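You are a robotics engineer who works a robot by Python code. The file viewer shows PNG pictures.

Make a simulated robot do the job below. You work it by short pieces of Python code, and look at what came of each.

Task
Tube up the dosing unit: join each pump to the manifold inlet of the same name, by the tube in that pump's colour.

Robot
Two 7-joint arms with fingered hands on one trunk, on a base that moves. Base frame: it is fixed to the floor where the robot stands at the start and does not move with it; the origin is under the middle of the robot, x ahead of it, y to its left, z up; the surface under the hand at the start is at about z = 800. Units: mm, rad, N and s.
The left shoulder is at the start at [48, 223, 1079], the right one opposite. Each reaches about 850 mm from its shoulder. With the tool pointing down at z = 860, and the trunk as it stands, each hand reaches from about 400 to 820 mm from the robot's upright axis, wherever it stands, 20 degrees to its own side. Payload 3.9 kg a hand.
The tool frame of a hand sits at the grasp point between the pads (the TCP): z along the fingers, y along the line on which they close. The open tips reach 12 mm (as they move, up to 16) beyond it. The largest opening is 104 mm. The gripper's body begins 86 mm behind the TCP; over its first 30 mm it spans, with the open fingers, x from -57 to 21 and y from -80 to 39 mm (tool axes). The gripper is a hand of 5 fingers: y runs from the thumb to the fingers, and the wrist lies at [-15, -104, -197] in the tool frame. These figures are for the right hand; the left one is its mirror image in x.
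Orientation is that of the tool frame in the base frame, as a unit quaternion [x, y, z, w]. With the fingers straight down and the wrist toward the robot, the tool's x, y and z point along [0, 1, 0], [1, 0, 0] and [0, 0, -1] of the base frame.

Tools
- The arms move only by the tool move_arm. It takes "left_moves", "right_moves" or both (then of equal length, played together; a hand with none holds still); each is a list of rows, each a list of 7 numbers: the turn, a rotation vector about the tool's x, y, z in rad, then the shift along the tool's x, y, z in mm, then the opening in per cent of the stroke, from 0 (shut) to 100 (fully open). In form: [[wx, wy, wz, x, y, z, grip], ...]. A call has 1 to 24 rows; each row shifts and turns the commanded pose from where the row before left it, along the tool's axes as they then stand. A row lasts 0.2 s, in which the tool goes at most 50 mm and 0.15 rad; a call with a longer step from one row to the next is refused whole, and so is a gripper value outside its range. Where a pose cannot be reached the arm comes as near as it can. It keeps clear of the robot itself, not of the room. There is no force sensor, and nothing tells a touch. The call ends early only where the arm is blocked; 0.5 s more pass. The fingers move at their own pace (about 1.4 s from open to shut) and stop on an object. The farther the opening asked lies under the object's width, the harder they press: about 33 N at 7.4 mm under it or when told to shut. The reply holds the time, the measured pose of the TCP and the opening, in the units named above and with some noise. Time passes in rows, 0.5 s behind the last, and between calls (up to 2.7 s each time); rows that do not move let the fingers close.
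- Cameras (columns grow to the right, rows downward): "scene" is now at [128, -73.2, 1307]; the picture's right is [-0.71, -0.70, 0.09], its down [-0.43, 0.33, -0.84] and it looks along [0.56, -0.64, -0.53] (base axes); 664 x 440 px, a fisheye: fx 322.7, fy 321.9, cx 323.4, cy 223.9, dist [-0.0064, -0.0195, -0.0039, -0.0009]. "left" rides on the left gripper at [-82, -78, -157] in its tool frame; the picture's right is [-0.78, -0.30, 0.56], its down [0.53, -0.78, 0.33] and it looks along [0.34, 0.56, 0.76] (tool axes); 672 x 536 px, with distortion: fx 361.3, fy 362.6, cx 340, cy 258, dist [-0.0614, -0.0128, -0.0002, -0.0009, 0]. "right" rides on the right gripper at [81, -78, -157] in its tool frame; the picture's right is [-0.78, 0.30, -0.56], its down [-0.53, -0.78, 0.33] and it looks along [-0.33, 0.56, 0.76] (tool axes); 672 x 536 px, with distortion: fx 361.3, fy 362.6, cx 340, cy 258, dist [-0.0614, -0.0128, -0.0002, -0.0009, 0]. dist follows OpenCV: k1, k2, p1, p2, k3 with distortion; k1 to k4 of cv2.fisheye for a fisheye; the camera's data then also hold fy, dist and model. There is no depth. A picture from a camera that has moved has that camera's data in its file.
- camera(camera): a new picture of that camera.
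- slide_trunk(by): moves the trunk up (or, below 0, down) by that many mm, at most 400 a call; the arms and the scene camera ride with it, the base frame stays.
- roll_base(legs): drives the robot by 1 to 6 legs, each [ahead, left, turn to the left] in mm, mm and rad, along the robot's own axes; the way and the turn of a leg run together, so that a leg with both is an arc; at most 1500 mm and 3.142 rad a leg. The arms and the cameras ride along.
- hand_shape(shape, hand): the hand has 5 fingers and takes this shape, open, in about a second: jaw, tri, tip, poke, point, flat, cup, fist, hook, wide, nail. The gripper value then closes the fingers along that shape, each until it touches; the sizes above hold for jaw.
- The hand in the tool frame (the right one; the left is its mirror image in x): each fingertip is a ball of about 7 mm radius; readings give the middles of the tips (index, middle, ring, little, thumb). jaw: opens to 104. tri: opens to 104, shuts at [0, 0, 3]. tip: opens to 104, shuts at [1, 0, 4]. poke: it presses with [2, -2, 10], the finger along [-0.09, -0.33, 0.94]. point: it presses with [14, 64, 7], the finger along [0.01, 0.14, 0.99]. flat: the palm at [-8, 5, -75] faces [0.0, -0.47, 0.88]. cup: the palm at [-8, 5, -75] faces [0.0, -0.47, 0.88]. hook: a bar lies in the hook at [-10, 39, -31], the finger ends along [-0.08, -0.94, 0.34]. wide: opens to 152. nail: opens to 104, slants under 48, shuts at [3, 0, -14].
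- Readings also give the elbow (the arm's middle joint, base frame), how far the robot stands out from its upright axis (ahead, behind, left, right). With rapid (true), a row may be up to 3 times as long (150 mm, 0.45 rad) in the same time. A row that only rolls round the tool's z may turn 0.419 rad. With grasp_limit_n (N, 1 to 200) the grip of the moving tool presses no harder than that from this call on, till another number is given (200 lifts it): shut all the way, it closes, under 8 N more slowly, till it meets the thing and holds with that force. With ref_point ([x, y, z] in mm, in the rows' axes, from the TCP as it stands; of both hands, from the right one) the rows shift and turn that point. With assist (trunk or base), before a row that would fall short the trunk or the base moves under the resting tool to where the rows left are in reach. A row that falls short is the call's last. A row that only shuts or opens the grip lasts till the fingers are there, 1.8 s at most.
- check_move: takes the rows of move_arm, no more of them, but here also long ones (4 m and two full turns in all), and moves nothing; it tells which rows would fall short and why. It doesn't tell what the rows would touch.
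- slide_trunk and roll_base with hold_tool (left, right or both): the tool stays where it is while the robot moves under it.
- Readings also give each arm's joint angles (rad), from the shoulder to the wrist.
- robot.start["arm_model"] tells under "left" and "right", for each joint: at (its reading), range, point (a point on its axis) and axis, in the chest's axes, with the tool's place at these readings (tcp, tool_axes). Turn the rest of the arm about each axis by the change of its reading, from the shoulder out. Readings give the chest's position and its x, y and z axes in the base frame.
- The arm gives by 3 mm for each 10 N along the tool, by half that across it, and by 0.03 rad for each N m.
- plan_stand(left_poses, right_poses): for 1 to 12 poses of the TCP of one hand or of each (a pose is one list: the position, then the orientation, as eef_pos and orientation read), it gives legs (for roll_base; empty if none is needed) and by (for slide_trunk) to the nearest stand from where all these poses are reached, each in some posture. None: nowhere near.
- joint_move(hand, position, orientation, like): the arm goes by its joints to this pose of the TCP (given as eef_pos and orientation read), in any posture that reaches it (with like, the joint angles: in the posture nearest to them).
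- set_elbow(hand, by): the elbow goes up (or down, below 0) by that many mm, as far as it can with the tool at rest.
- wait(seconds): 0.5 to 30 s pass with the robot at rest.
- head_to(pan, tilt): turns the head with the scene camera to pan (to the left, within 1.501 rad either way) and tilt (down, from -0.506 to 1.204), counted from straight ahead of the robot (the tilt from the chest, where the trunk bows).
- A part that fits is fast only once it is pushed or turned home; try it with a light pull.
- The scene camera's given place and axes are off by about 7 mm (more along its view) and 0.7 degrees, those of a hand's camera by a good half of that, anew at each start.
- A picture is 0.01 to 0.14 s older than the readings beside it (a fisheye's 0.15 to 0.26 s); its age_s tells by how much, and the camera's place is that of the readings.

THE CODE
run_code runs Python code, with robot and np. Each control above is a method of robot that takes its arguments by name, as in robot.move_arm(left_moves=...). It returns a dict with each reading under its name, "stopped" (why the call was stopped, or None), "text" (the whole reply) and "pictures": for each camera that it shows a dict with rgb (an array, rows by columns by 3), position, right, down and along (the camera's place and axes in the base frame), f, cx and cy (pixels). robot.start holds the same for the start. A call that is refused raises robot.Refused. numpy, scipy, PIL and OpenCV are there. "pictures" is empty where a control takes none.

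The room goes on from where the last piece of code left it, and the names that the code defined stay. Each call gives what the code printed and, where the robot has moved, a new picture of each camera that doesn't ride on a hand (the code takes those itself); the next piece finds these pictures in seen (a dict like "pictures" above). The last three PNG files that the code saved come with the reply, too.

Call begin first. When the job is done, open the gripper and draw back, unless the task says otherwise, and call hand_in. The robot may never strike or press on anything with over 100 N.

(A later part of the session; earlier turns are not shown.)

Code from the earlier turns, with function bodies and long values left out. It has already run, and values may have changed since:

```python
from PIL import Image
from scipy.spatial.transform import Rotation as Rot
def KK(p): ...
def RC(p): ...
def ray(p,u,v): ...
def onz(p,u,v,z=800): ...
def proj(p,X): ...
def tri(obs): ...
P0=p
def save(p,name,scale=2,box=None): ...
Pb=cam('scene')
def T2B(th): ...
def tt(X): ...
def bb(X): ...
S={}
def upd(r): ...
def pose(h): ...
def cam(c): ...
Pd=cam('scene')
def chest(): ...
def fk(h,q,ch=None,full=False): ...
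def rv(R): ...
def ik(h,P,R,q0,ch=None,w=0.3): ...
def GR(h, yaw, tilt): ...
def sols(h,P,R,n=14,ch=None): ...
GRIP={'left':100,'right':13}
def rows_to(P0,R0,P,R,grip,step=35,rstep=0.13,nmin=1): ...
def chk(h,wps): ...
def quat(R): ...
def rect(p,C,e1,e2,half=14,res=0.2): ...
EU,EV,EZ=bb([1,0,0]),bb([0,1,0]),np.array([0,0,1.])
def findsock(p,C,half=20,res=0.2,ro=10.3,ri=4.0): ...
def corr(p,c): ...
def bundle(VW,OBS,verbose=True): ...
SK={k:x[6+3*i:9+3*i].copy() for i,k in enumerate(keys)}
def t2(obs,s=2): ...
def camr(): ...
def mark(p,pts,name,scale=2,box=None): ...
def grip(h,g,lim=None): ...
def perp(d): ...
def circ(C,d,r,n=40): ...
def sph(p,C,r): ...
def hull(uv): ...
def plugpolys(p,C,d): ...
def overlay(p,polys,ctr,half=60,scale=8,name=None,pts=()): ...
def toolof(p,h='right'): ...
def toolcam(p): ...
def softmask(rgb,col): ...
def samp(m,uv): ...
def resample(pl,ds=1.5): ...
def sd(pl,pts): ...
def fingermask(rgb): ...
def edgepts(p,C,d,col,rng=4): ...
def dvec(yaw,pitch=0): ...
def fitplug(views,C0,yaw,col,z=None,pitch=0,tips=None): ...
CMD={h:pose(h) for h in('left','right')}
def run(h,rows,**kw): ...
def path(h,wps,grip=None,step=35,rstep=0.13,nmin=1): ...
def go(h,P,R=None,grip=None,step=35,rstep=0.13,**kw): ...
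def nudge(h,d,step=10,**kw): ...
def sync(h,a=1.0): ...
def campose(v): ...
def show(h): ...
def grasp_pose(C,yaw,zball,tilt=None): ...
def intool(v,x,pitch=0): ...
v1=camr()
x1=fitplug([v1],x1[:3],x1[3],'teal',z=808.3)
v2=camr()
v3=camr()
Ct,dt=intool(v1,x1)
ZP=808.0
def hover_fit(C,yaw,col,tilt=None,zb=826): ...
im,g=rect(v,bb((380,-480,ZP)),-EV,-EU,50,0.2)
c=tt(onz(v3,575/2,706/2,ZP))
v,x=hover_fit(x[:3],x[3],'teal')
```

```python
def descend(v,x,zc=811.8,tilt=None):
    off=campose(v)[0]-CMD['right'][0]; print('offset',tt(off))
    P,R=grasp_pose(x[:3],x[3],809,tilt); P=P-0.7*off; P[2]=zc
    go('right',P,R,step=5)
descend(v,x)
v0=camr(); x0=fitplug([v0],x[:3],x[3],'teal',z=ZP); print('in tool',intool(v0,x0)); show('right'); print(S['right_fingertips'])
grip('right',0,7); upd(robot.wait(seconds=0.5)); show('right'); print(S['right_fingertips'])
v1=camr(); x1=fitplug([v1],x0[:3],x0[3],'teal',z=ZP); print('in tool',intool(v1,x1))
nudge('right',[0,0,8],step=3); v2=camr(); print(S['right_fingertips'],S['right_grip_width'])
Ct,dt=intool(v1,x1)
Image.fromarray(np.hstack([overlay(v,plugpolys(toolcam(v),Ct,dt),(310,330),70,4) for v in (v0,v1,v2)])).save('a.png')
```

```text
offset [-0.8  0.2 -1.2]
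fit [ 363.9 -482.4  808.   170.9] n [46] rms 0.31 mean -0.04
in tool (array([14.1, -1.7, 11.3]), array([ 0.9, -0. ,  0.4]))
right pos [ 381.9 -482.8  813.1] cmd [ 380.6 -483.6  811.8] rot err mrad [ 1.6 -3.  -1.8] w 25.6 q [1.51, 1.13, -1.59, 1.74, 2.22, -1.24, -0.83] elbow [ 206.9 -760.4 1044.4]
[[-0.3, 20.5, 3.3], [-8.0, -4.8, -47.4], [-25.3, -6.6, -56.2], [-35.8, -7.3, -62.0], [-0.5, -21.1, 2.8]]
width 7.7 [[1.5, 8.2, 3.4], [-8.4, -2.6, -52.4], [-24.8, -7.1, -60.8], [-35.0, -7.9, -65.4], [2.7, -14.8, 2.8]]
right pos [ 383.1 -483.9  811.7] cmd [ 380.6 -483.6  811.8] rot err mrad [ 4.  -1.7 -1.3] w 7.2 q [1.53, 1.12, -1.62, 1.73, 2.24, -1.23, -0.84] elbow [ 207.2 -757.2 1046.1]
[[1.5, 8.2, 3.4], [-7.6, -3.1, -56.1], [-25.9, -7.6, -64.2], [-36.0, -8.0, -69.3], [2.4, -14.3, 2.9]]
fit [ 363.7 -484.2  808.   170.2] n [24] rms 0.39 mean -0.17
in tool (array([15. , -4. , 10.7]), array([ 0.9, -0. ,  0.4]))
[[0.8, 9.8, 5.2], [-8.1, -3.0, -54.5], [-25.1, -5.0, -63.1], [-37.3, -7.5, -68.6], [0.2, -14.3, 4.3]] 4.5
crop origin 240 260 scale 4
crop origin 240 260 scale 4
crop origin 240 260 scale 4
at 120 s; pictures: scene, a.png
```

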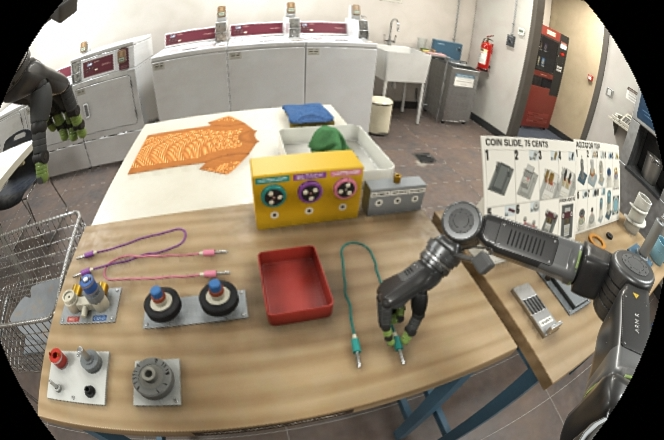

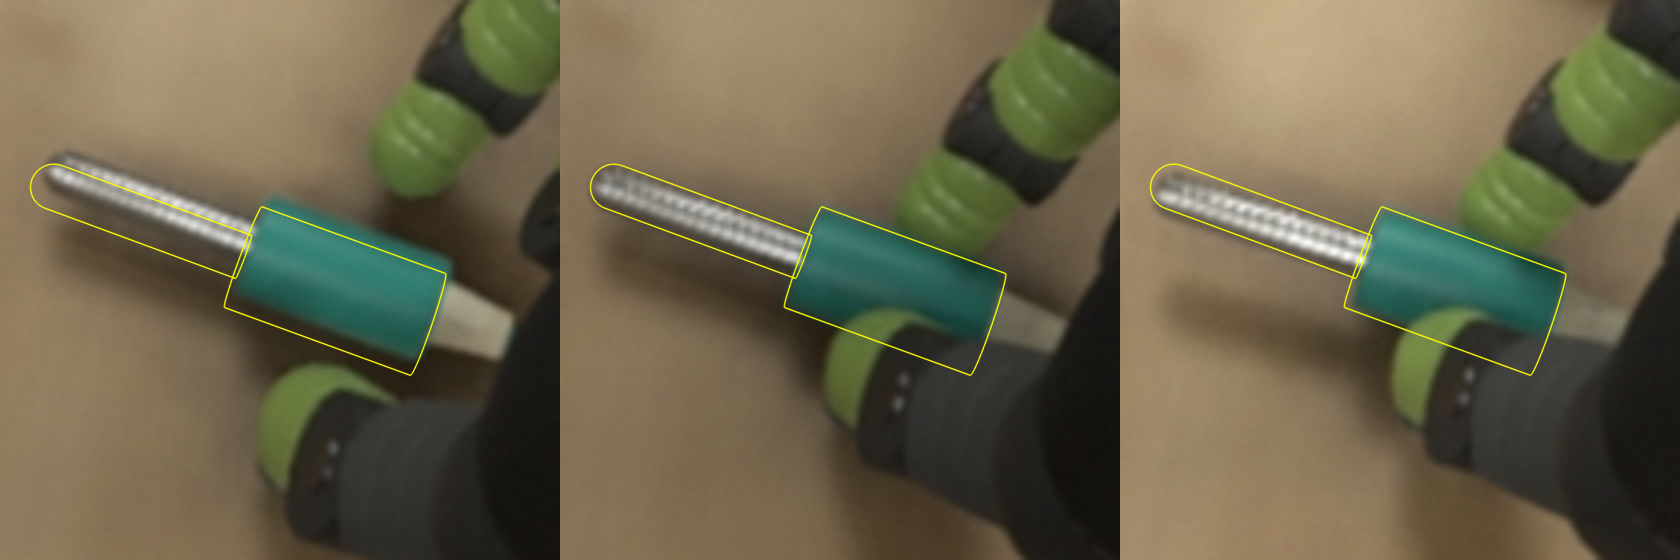

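```python
vs=[]
nudge('right',[0,0,25],step=6); vs.append(camr()); print(S['right_fingertips'],S['right_grip_width'])
upd(robot.wait(seconds=3)); vs.append(camr()); print(S['right_fingertips'],S['right_grip_width'])
nudge('right',[10,0,50],step=10); vs.append(camr()); print(S['right_fingertips'],S['right_grip_width'])
Image.fromarray(np.hstack([overlay(v,plugpolys(toolcam(v),Ct,dt),(310,330),70,4) for v in vs])).save('a.png')
save(cam('scene'),'b.png',6,(320,220,480,380))
```

```text
[[0.8, 9.8, 5.2], [-8.1, -3.2, -54.1], [-25.2, -6.4, -61.9], [-35.3, -6.9, -67.2], [0.3, -13.5, 3.3]] 7.3
[[0.8, 9.8, 5.2], [-8.1, -3.2, -54.1], [-25.2, -6.4, -61.9], [-35.3, -6.9, -67.2], [0.3, -13.5, 3.3]] 7.3
[[0.8, 9.8, 5.2], [-8.1, -3.2, -54.1], [-25.2, -6.4, -61.9], [-35.3, -6.9, -67.2], [0.3, -13.5, 3.3]] 7.3
crop origin 240 260 scale 4
crop origin 240 260 scale 4
crop origin 240 260 scale 4
at 125 s; pictures: scene, a.png, b.png
```

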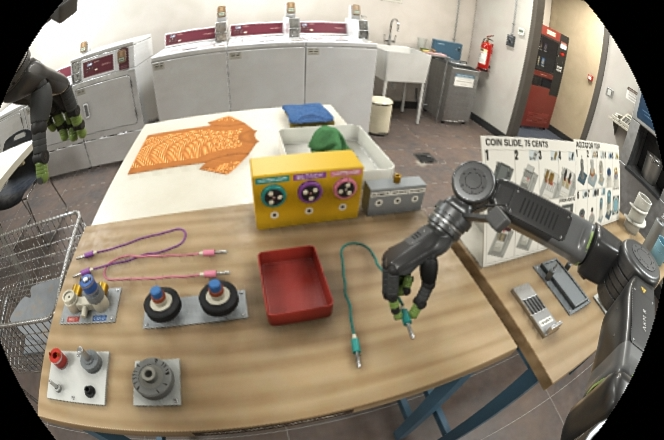

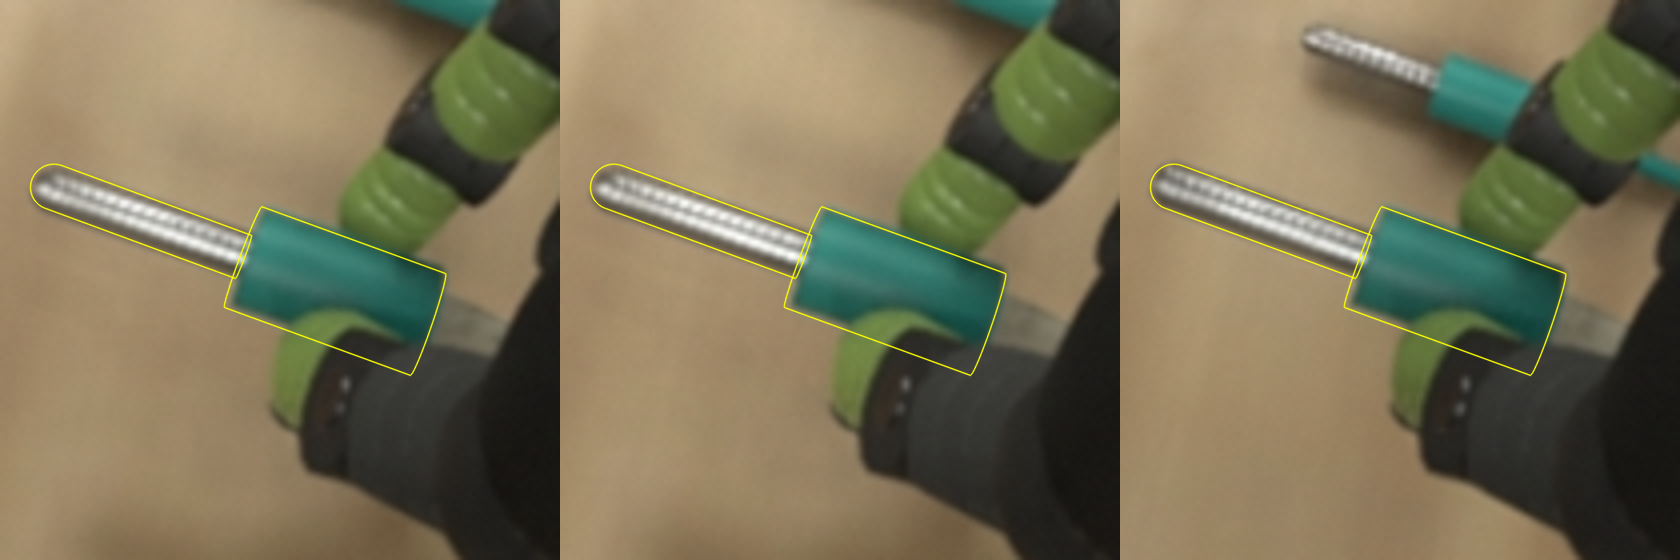

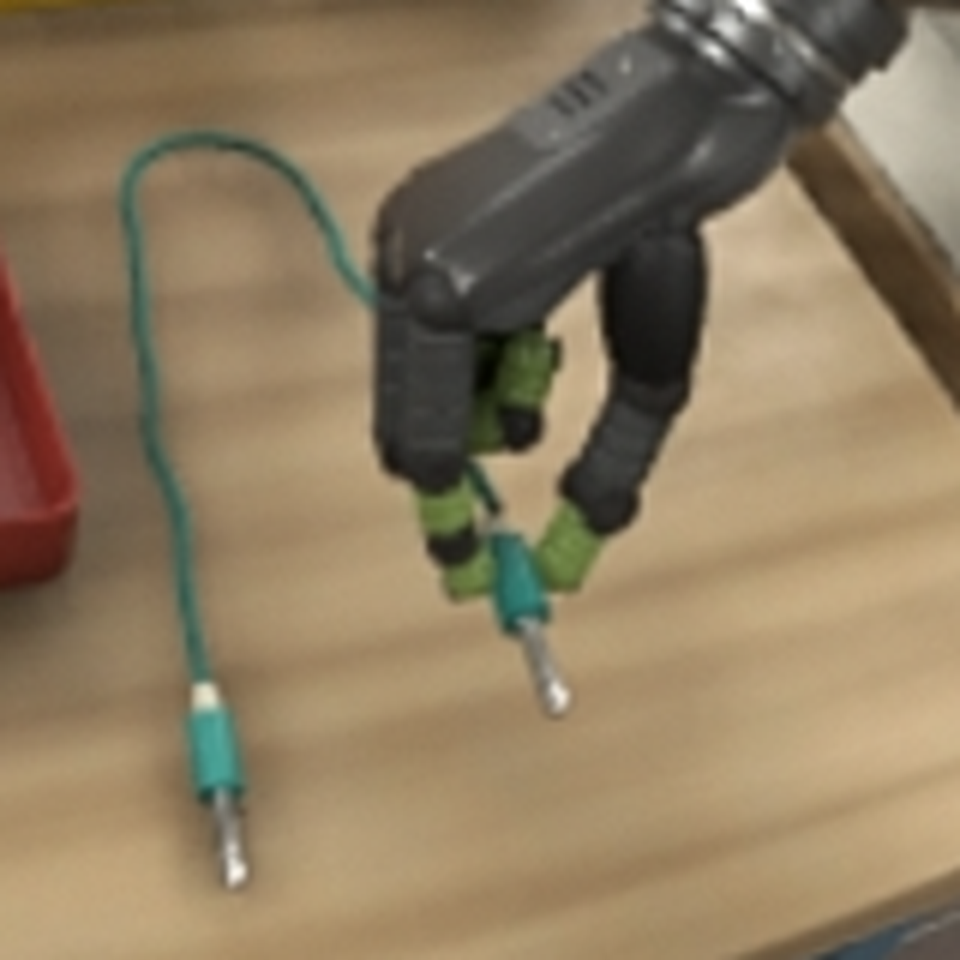

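```python
go('right',bb([470,-510,990]),GR('right',150,25),step=20,rstep=0.1)
go('right',bb([520,-540,1000]),GR('right',80,25),step=20,rstep=0.1); show('right')
v=camr(); print(S['right_fingertips'])
overlay(v,plugpolys(toolcam(v),Ct,dt),(310,330),70,5,'a.png'); save(v,'b.png')
```

```text
right pos [ 520.8 -538.8  997.4] cmd [ 520. -540. 1000.] rot err mrad [-0.8  2.4 -4.8] w 7.3 q [2.02, 1.29, -1.63, 1.94, 1.49, -1.04, 1.02] elbow [ 152.1 -783.4 1109.3]
[[0.8, 9.8, 5.2], [-8.1, -3.2, -54.1], [-25.2, -6.4, -61.9], [-35.3, -6.9, -67.2], [0.3, -13.5, 3.3]]
crop origin 240 260 scale 5
at 131 s; pictures: scene, a.png, b.png
```

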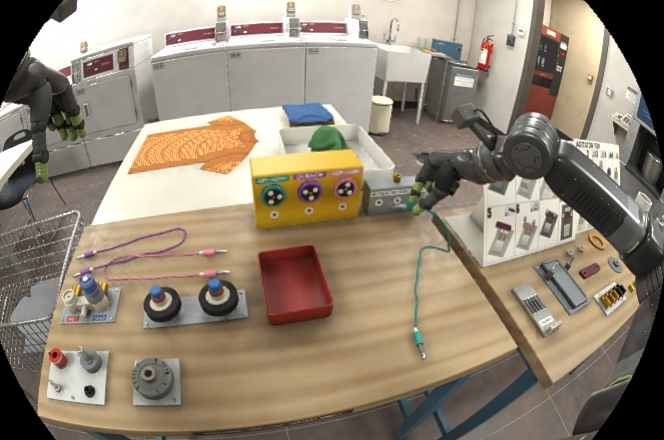

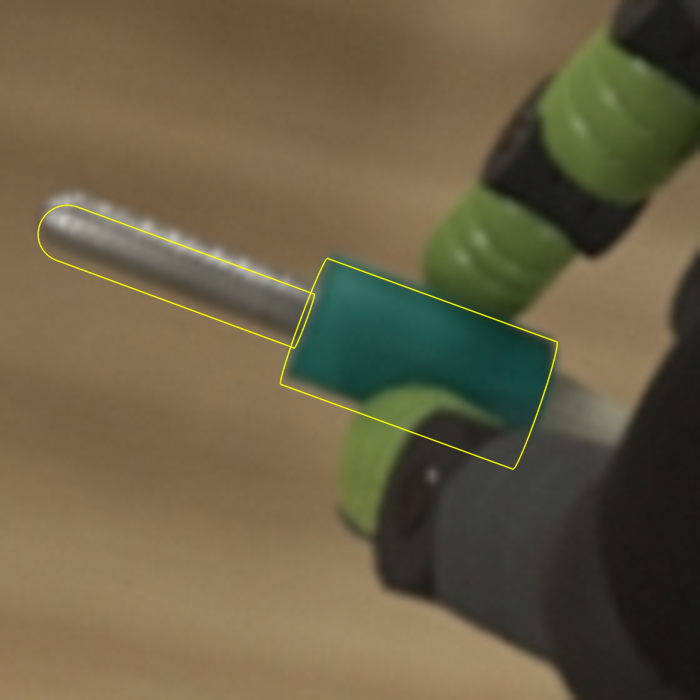

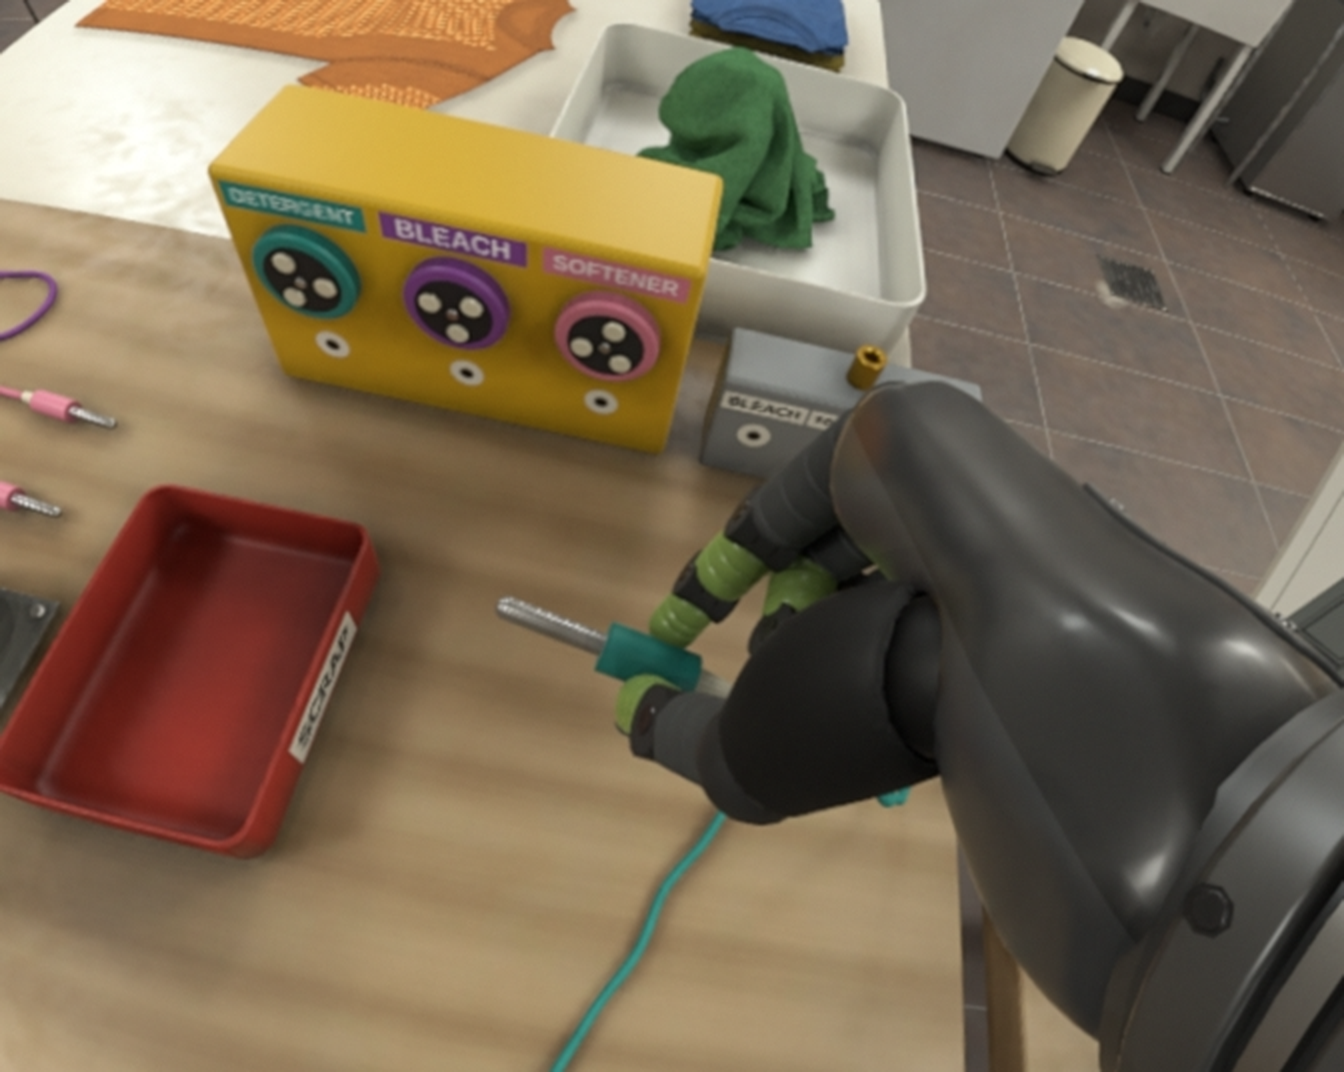

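```python
go('right',bb([590,-570,970]),GR('right',40,25),step=20,rstep=0.1); s1=cam('scene')
go('right',bb([640,-600,930]),GR('right',5,25),step=20,rstep=0.1); show('right')
v=camr(); print(S['right_fingertips'])
overlay(v,plugpolys(toolcam(v),Ct,dt),(310,330),70,5,'a.png'); save(v,'b.png'); save(s1,'c.png',4,(300,130,600,400))
```

```text
right pos [ 641.2 -599.8  929. ] cmd [ 640. -600.  930.] rot err mrad [ 4.2  0.9 -4.4] w 7.3 q [1.88, 0.78, -1.75, 1.52, 0.94, -1.61, 2.35] elbow [ 291.3 -689.  1111.5]
[[0.8, 9.8, 5.2], [-8.1, -3.2, -54.1], [-25.2, -6.4, -61.9], [-35.3, -6.9, -67.2], [0.3, -13.5, 3.3]]
crop origin 240 260 scale 5
at 135 s; pictures: scene, a.png, b.png, c.png
```

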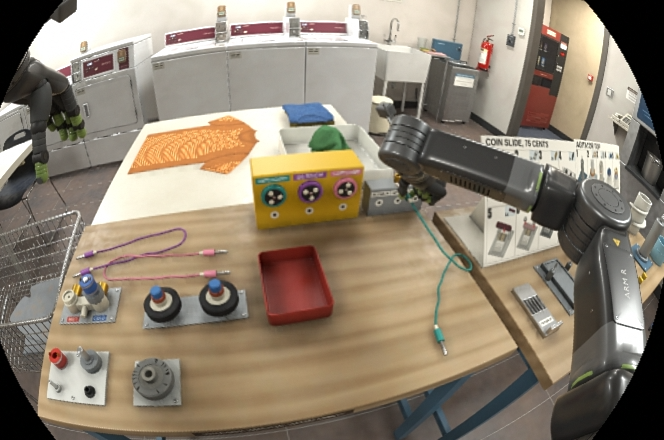

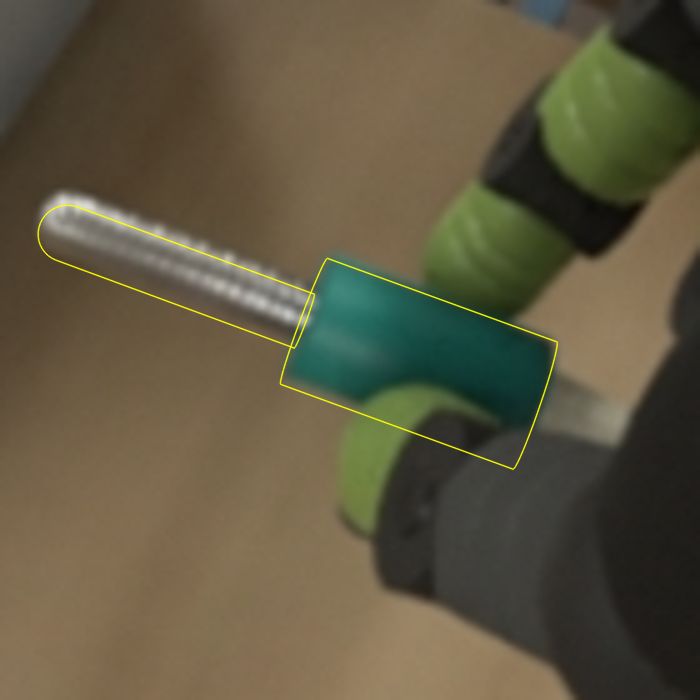

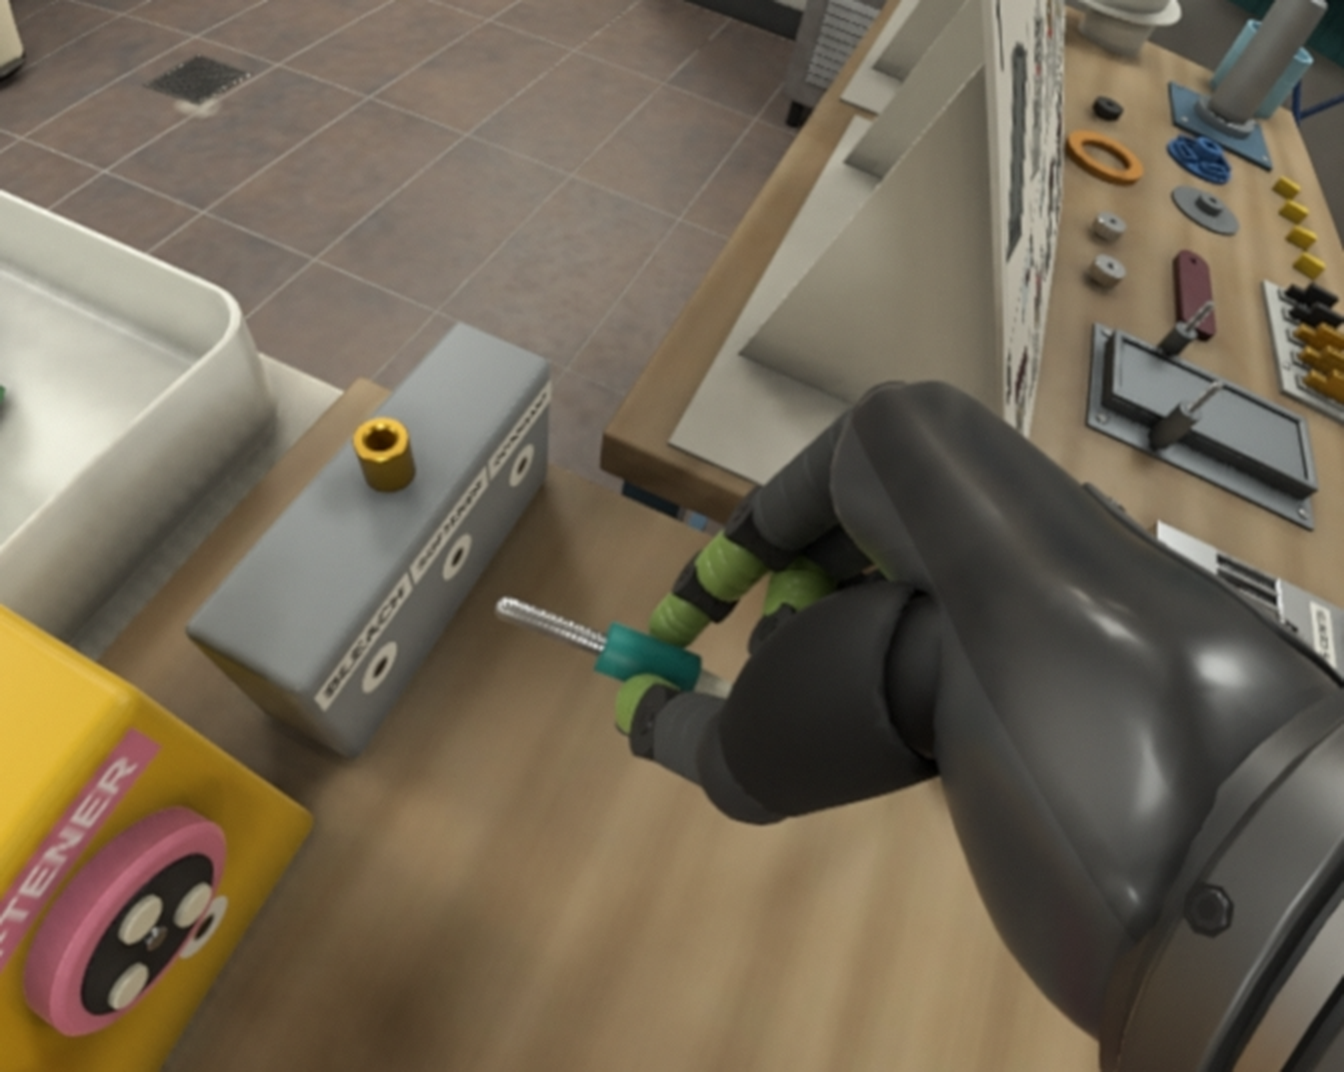

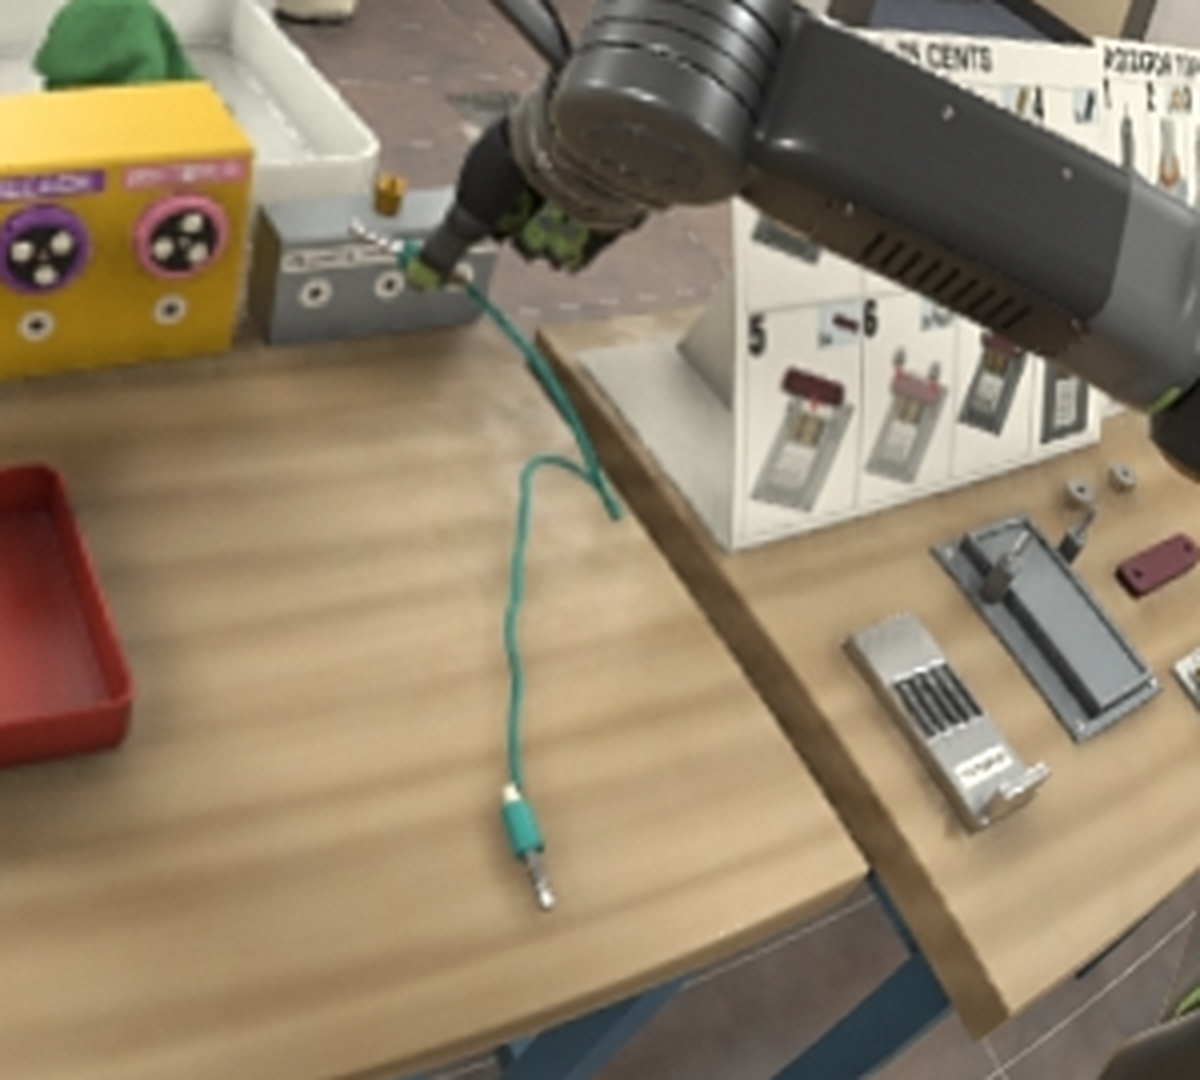

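```python
def roll(legs,**kw):
    x0=np.array(S['robot x, y, heading']); r=upd(robot.roll_base(legs=legs,**kw)); x1=np.array(S['robot x, y, heading'])
    Rz=T2B(x1[2]-x0[2])
    for h in CMD:
        if kw.get('hold_tool') in (h,'both'): continue
        P,R=CMD[h]; CMD[h]=(Rz@(P-[x0[0],x0[1],0])+[x1[0],x1[1],0],Rz@R)
    print('base',tt([x1[0],x1[1],0]),x1[2]); return r
go('right',bb([640,-600,900]),GR('right',3,25),step=15)
roll([[0,170,0]]); show('right')
v=camr(); print(S['right_fingertips'])
overlay(v,plugpolys(toolcam(v),Ct,dt),(310,330),70,5,'a.png'); save(v,'b.png')
for k in SK:
    uv,sc,_=findsock(v,bb(SK[k])); print(k,'%.2f'%sc,uv-proj(v,bb(SK[k]))[0])
```

```text
base [ -0.1 -77.8   0. ] -0.372
right pos [ 641.6 -427.4  899.8] cmd [ 639.  -427.9  900. ] rot err mrad [-3.5 -0.8 -1.6] w 7.3 q [1.84, 0.76, -1.78, 1.5, 0.93, -1.6, 2.42] elbow [ 300.4 -512.  1103.6]
[[0.8, 9.8, 5.2], [-8.1, -3.2, -54.1], [-25.2, -6.4, -61.9], [-35.3, -6.9, -67.2], [0.3, -13.5, 3.3]]
crop origin 240 260 scale 5
p1 0.87 [-1.4  0.1]
p2 0.86 [-1.3  0. ]
p3 0.92 [-0.9 -1. ]
m1 0.94 [-0.6 -0.9]
m2 0.91 [-0.6 -0.9]
m3 0.83 [-0.4 -1. ]
at 138 s; pictures: scene, a.png, b.png
```

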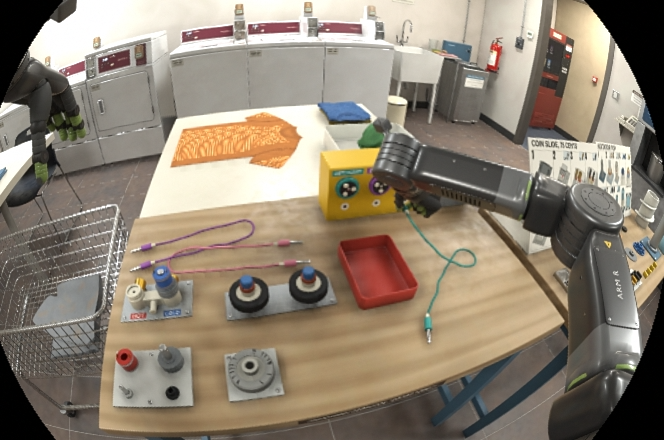

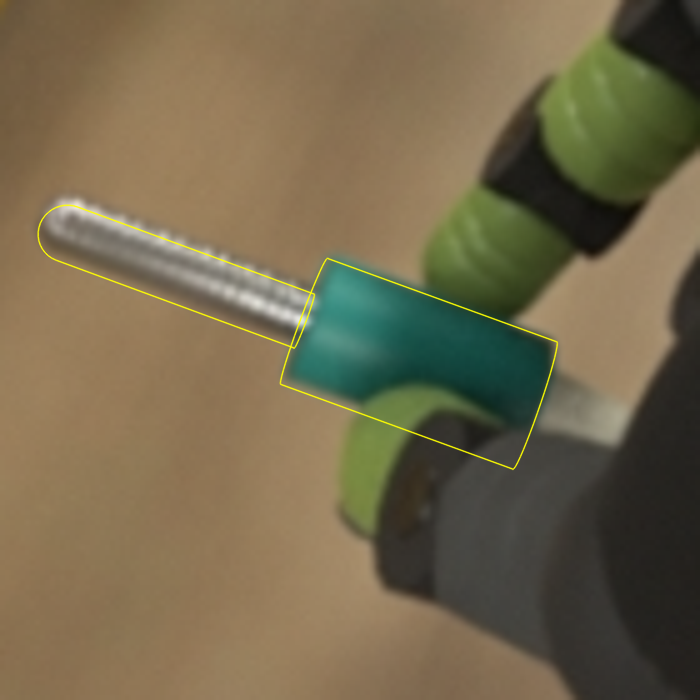

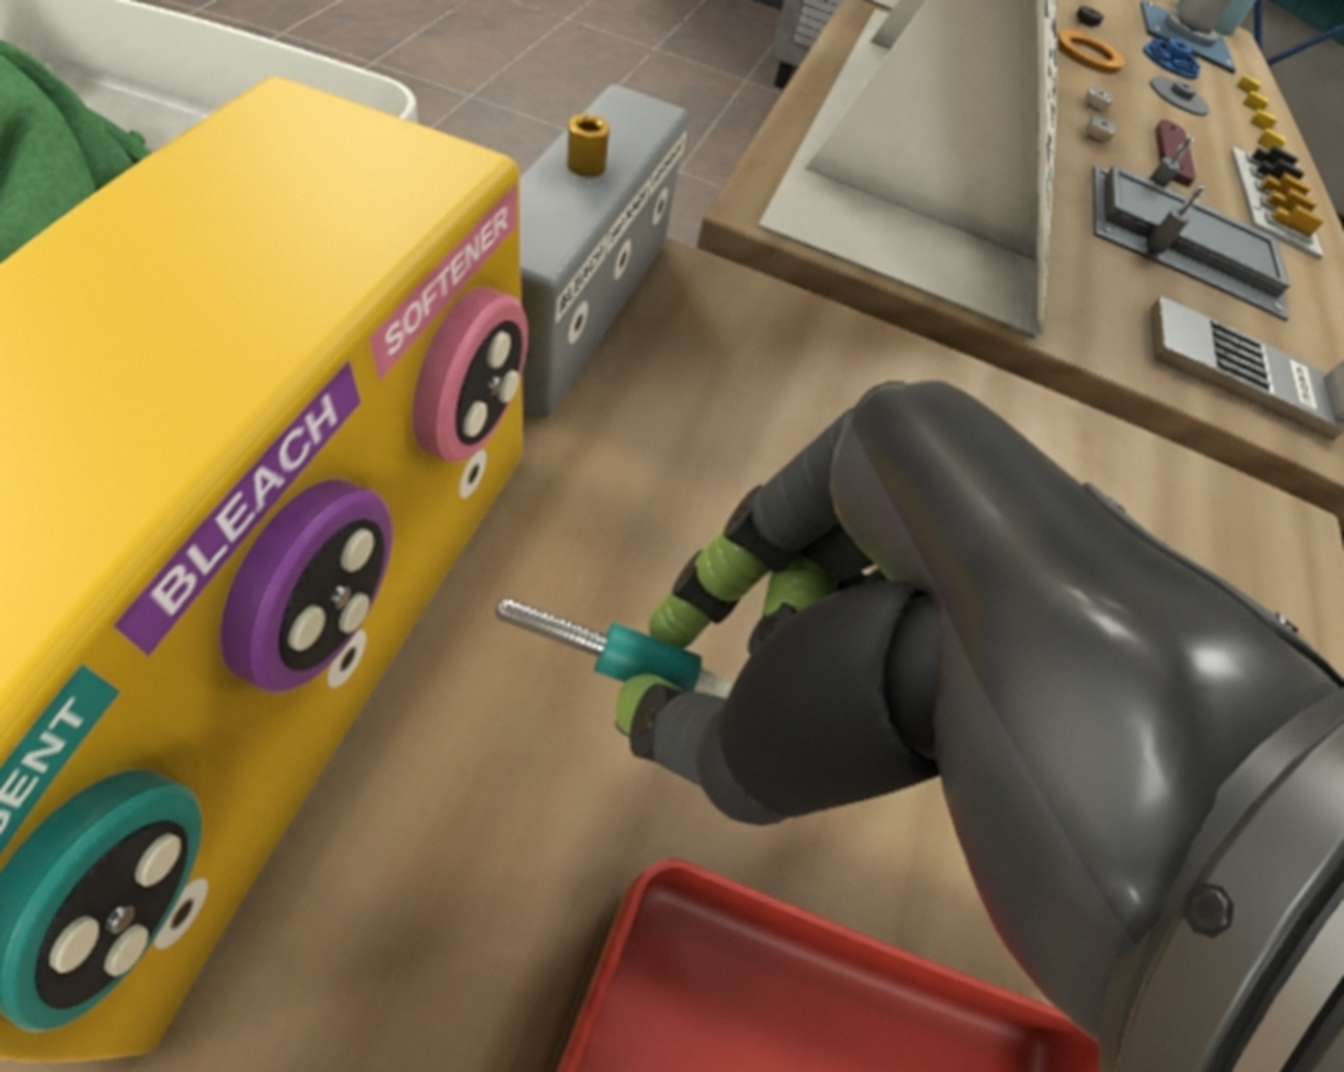

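```python
l0=cam('left'); Pl,Rl=pose('left')
LP_=np.array([-82.,-78.,-157.]); LR=Rl.T@RC(l0); print(Rl.T@(l0['position']-Pl),np.round(LR,3).tolist())
def lookpose(cp,tg,px,roll):
    n=np.array([(px[0]-340)/361,(px[1]-258)/362,1]); n/=np.linalg.norm(n)
    d=bb(tg)-bb(cp); d/=np.linalg.norm(d)
    rt=np.cross(d,EZ); rt/=np.linalg.norm(rt); dn=np.cross(d,rt)
    A=np.array([rt,dn,d]).T@Rot.from_rotvec([0,0,np.radians(roll)]).as_matrix()
    ax=np.cross(n,[0,0,1.]); B=Rot.from_rotvec(ax/np.linalg.norm(ax)*np.arccos(n[2])).as_matrix()
    Rc=A@B; R=Rc@LR.T; return bb(cp)-R@LP_,R
for px in [(470,200),(470,330)]:
  for roll_ in (-60,-30,0,30,60,90):
    P,R=lookpose((540,-60,950),(715,-324,842),px,roll_)
    q,e=ik('left',P,R,np.array(S['left_joint angles']))
    print(px,roll_,'tcp',tt(P),'wrist',tt(P+R@[15,-104,-197]),'z',tt(R[:,2]),'q',np.round(q,2).tolist(),'e %.1f'%e,'elbow',tt(fk('left',q,None,True)[2][3]))
```

```text
[ -81.4  -77.2 -155.6] [[-0.777, 0.534, 0.333], [-0.295, -0.777, 0.556], [0.556, 0.334, 0.761]]
(470, 200) -60 tcp [ 594.7 -185.7  813.4] wrist [490.6   1.6 876.1] z [-0.  -1.  -0.3] q [0.96, 0.31, -1.07, 1.43, -2.31, 0.44, -1.53] e 0.0 elbow [291.  229.9 865.5]
(470, 200) -30 tcp [ 633.  -160.2  812.9] wrist [532.8  26.  884.9] z [ 0.  -0.9 -0.5] q [1.17, 0.36, -1.29, 1.27, -1.95, 0.24, -2.18] e 0.0 elbow [323.7 243.5 918.1]
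(470, 200) 0 tcp [ 670.5 -144.1  834.4] wrist [569.8  38.  915.4] z [ 0.1 -0.7 -0.7] q [1.62, 0.3, -1.98, 1.14, -1.98, -0.17, -2.08] e 0.0 elbow [ 367.3  228.1 1037.9]
(470, 200) 30 tcp [ 697.1 -141.8  871.9] wrist [591.7  34.5 959.6] z [ 0.3 -0.5 -0.8] q [1.75, 0.25, -2.08, 1.06, -2.18, -0.25, -2.25] e 0.0 elbow [ 373.3  210.4 1075.6]
(470, 200) 60 tcp [ 705.7 -153.9  915.5] wrist [ 592.7   16.3 1005.6] z [ 0.6 -0.4 -0.7] q [1.84, 0.21, -2.1, 1.08, -2.31, -0.25, -2.56] e 0.0 elbow [ 373.5  200.4 1106.4]
(470, 200) 90 tcp [ 694.  -177.2  953.5] wrist [ 572.5  -11.6 1041. ] z [ 0.8 -0.3 -0.5] q [1.91, 0.2, -2.06, 1.18, -2.42, -0.18, -2.93] e 0.0 elbow [ 370.8  196.9 1130.2]
(470, 330) -60 tcp [ 652.3 -171.5  838.6] wrist [494.6 -15.4 862.7] z [ 0.3 -0.9 -0.2] q [0.7, 0.0, -0.55, 1.35, -2.71, 0.43, -1.78] e 0.0 elbow [238.8 137.6 804.9]
(470, 330) -30 tcp [ 676.  -164.9  860.8] wrist [540.2  12.1 869.4] z [ 0.2 -0.9 -0.3] q [1.23, 0.31, -1.42, 1.18, -1.32, -0.21, -2.78] e 0.0 elbow [335.2 227.6 930.1]
(470, 330) 0 tcp [ 688.8 -168.8  891.1] wrist [581.4  26.7 900.5] z [ 0.3 -0.8 -0.5] q [1.46, 0.27, -1.72, 1.01, -2.07, -0.39, -2.22] e 0.0 elbow [362.  215.  992.7]
(470, 330) 30 tcp [ 687.4 -182.1  921.3] wrist [607.2  24.6 947.4] z [ 0.3 -0.8 -0.6] q [1.63, 0.2, -1.92, 0.91, -2.3, -0.56, -2.27] e 0.0 elbow [ 374.5  194.5 1042.6]
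(470, 330) 60 tcp [ 672.  -201.4  943.5] wrist [610.7   6.4 997.8] z [ 0.5 -0.7 -0.6] q [1.78, 0.15, -2.05, 0.92, -2.46, -0.63, -2.47] e 0.0 elbow [ 377.6  178.9 1086.9]
(470, 330) 90 tcp [ 646.9 -221.3  951.6] wrist [ 591.   -23.2 1037.9] z [ 0.6 -0.6 -0.6] q [1.92, 0.11, -2.14, 1.04, -2.6, -0.59, -2.73] e 0.0 elbow [ 373.9  167.5 1130.5]
at 138 s; pictures: none, as the robot has not moved
```

```python
s2=cam('scene')
print('valve top',t2([(P0,153,312),(Pb,600/2,108/2),(Pd,176/2,563/2),(s2,161,271)],1))
print('wheel post',t2([(P0,297,300),(Pb,892/2,183/2),(Pd,429/2,572/2),(s2,307,271)],1))
upd(robot.hand_shape(shape='fist',hand='left')); GRIP['left']=100; sync('left')
PL,RL=lookpose((530,-25,990),(715,-324,842),(470,200),30)
print(tt(PL),tt(PL+RL@[15,-104,-197]))
chk('left',[(PL+[0,0,120],RL),(PL,RL)])
```

```text
valve top (array([565.2,  81.1, 880.4]), array([2.3, 3.4, 2.5, 3.8]))
wheel post (array([ 537.7, -186. ,  860.2]), array([4.5, 5.9, 1.9, 4.4]))
[ 681.4 -106.7  901.3] [ 585.    67.1 1003.1]
4 rows: left hand would fall short: row 3, 4 (row 3: joint 7 at its end (1 is at the shoulder); short by 52.0 mm and 0.175 rad; another posture of the arm reaches the last pose; with assist the robot looks for a place from which the rows are in reach)
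left fingertips at the last pose, as now bent (base frame): [[585.0, -312.0, 944.0], [599.0, -306.0, 943.0], [613.0, -299.0, 943.0], [626.0, -294.0, 943.0], [580.0, -355.0, 932.0]]
at 140 s; pictures: scene
```

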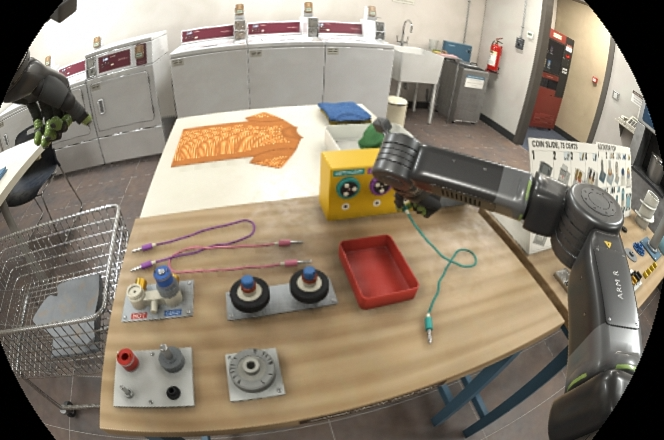

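```python
def jmove(h,P,R,q0):
    q,e=ik(h,P,R,np.array(q0,float)); print('like',np.round(q,2).tolist(),'e %.1f'%e)
    r=upd(robot.joint_move(hand=h,position=[float(a) for a in P],orientation=quat(R),like=[float(a) for a in q])); CMD[h]=(np.array(P,float),R); show(h); return r
jmove('left',PL+[0,0,90],RL,[1.9,0.3,-2.1,1.1,-2.2,-0.25,-2.25])
go('left',PL,RL); show('left')
l1=cam('left'); save(l1,'a.png')
```

```text
like [2.16, 0.25, -2.4, 1.21, -2.23, -0.36, -1.84] e 0.0
left pos [ 682.  -106.6  991.7] cmd [ 681.4 -106.7  991.3] rot err mrad [-2.4  4.  -1. ] w 0.2 q [2.16, 0.28, -2.38, 1.23, -2.26, -0.34, -1.83] elbow [ 340.6  221.6 1201.3]
left pos [ 683.1 -107.6  900.6] cmd [ 681.4 -106.7  901.3] rot err mrad [ 0.5 -0.7  1.8] w 0.2 q [1.92, 0.32, -2.23, 1.2, -2.27, -0.29, -2.05] elbow [ 360.6  232.  1131.7]
at 144 s; pictures: scene, a.png
```

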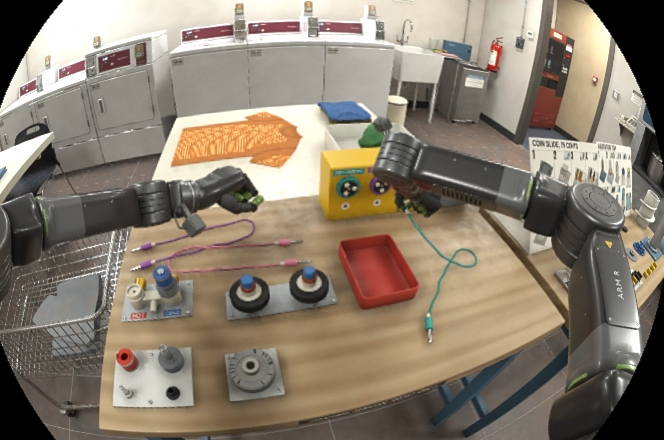

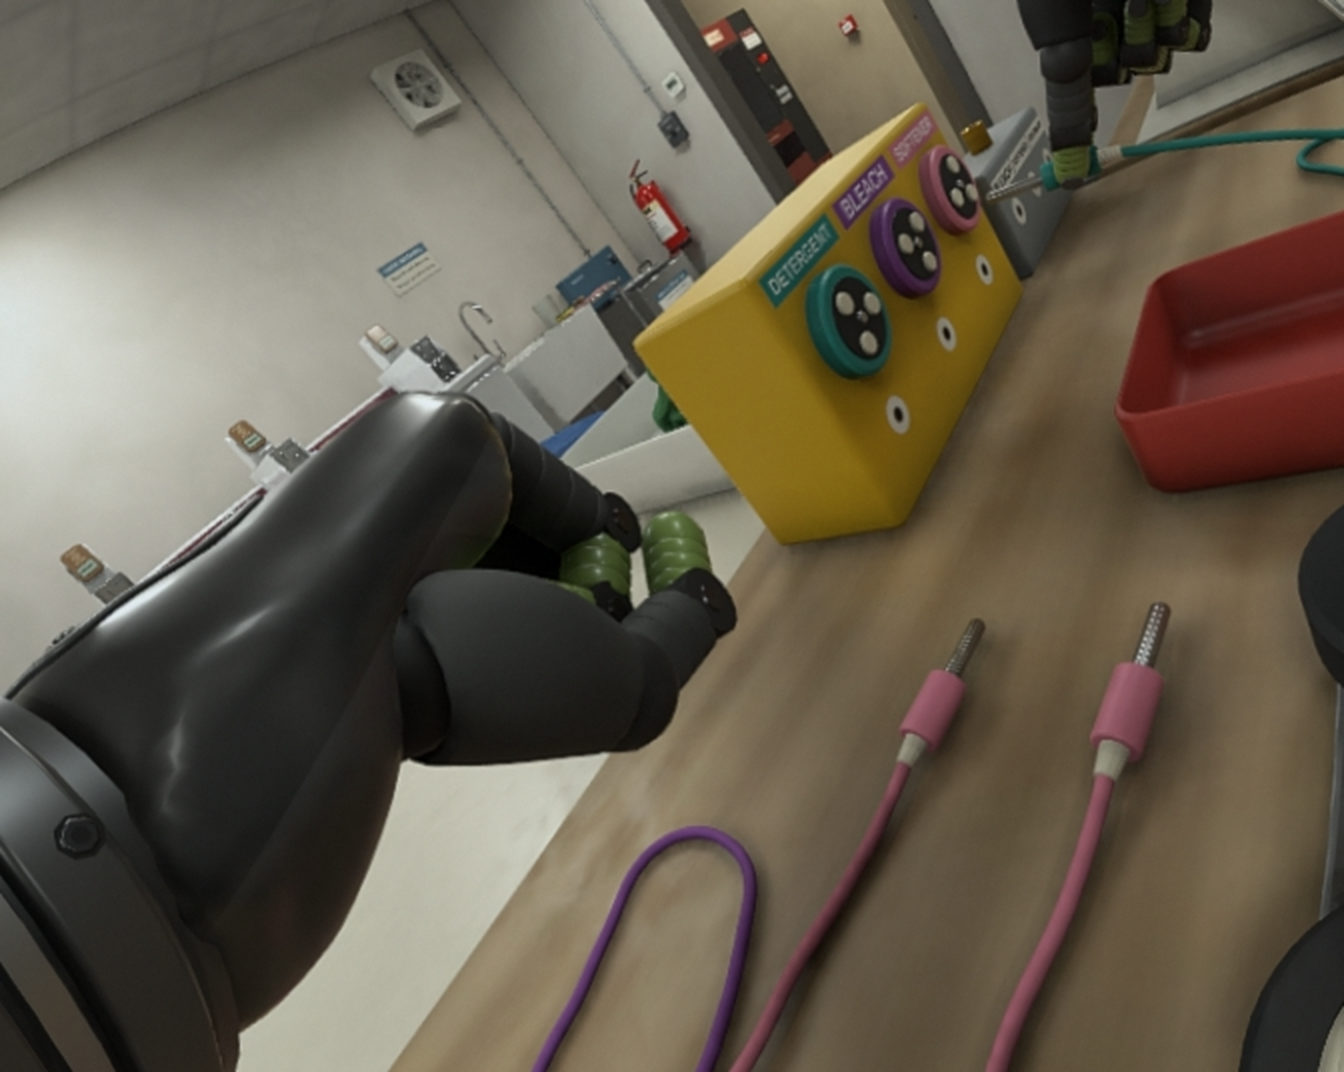

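```python
go('right',bb([665,-325,880]),GR('right',0,25),step=12)
go('right',bb([670,-325,846]),GR('right',0,25),step=8); show('right')
v=camr(); l=cam('left'); print(S['right_fingertips'])
Pc_,Rc_=campose(v)
a=overlay(v,plugpolys(toolcam(v),Ct,dt)+[proj(v,circ(bb(SK['p1']),EU,r)) for r in(4,10.3)],(280,310),80,5)
b=overlay(l,plugpolys(l,Pc_+Rc_@Ct,Rc_@dt)+[proj(l,circ(bb(SK['p1']),EU,r)) for r in(4,10.3)],proj(l,bb(SK['p1'])-30*EU)[0],50,8)
Image.fromarray(np.hstack([a,b])).save('a.png')
```

```text
right pos [ 673.7 -324.6  845.7] cmd [ 670. -325.  846.] rot err mrad [ 1.9  0.1 -0.9] w 7.3 q [1.72, 0.44, -1.78, 1.26, 0.92, -1.63, 2.58] elbow [ 351.2 -423.7 1072.8]
[[0.8, 9.8, 5.2], [-8.1, -3.2, -54.1], [-25.2, -6.4, -61.9], [-35.3, -6.9, -67.2], [0.3, -13.5, 3.3]]
crop origin 200 230 scale 5
crop origin 429 146 scale 8
at 148 s; pictures: scene, a.png
```

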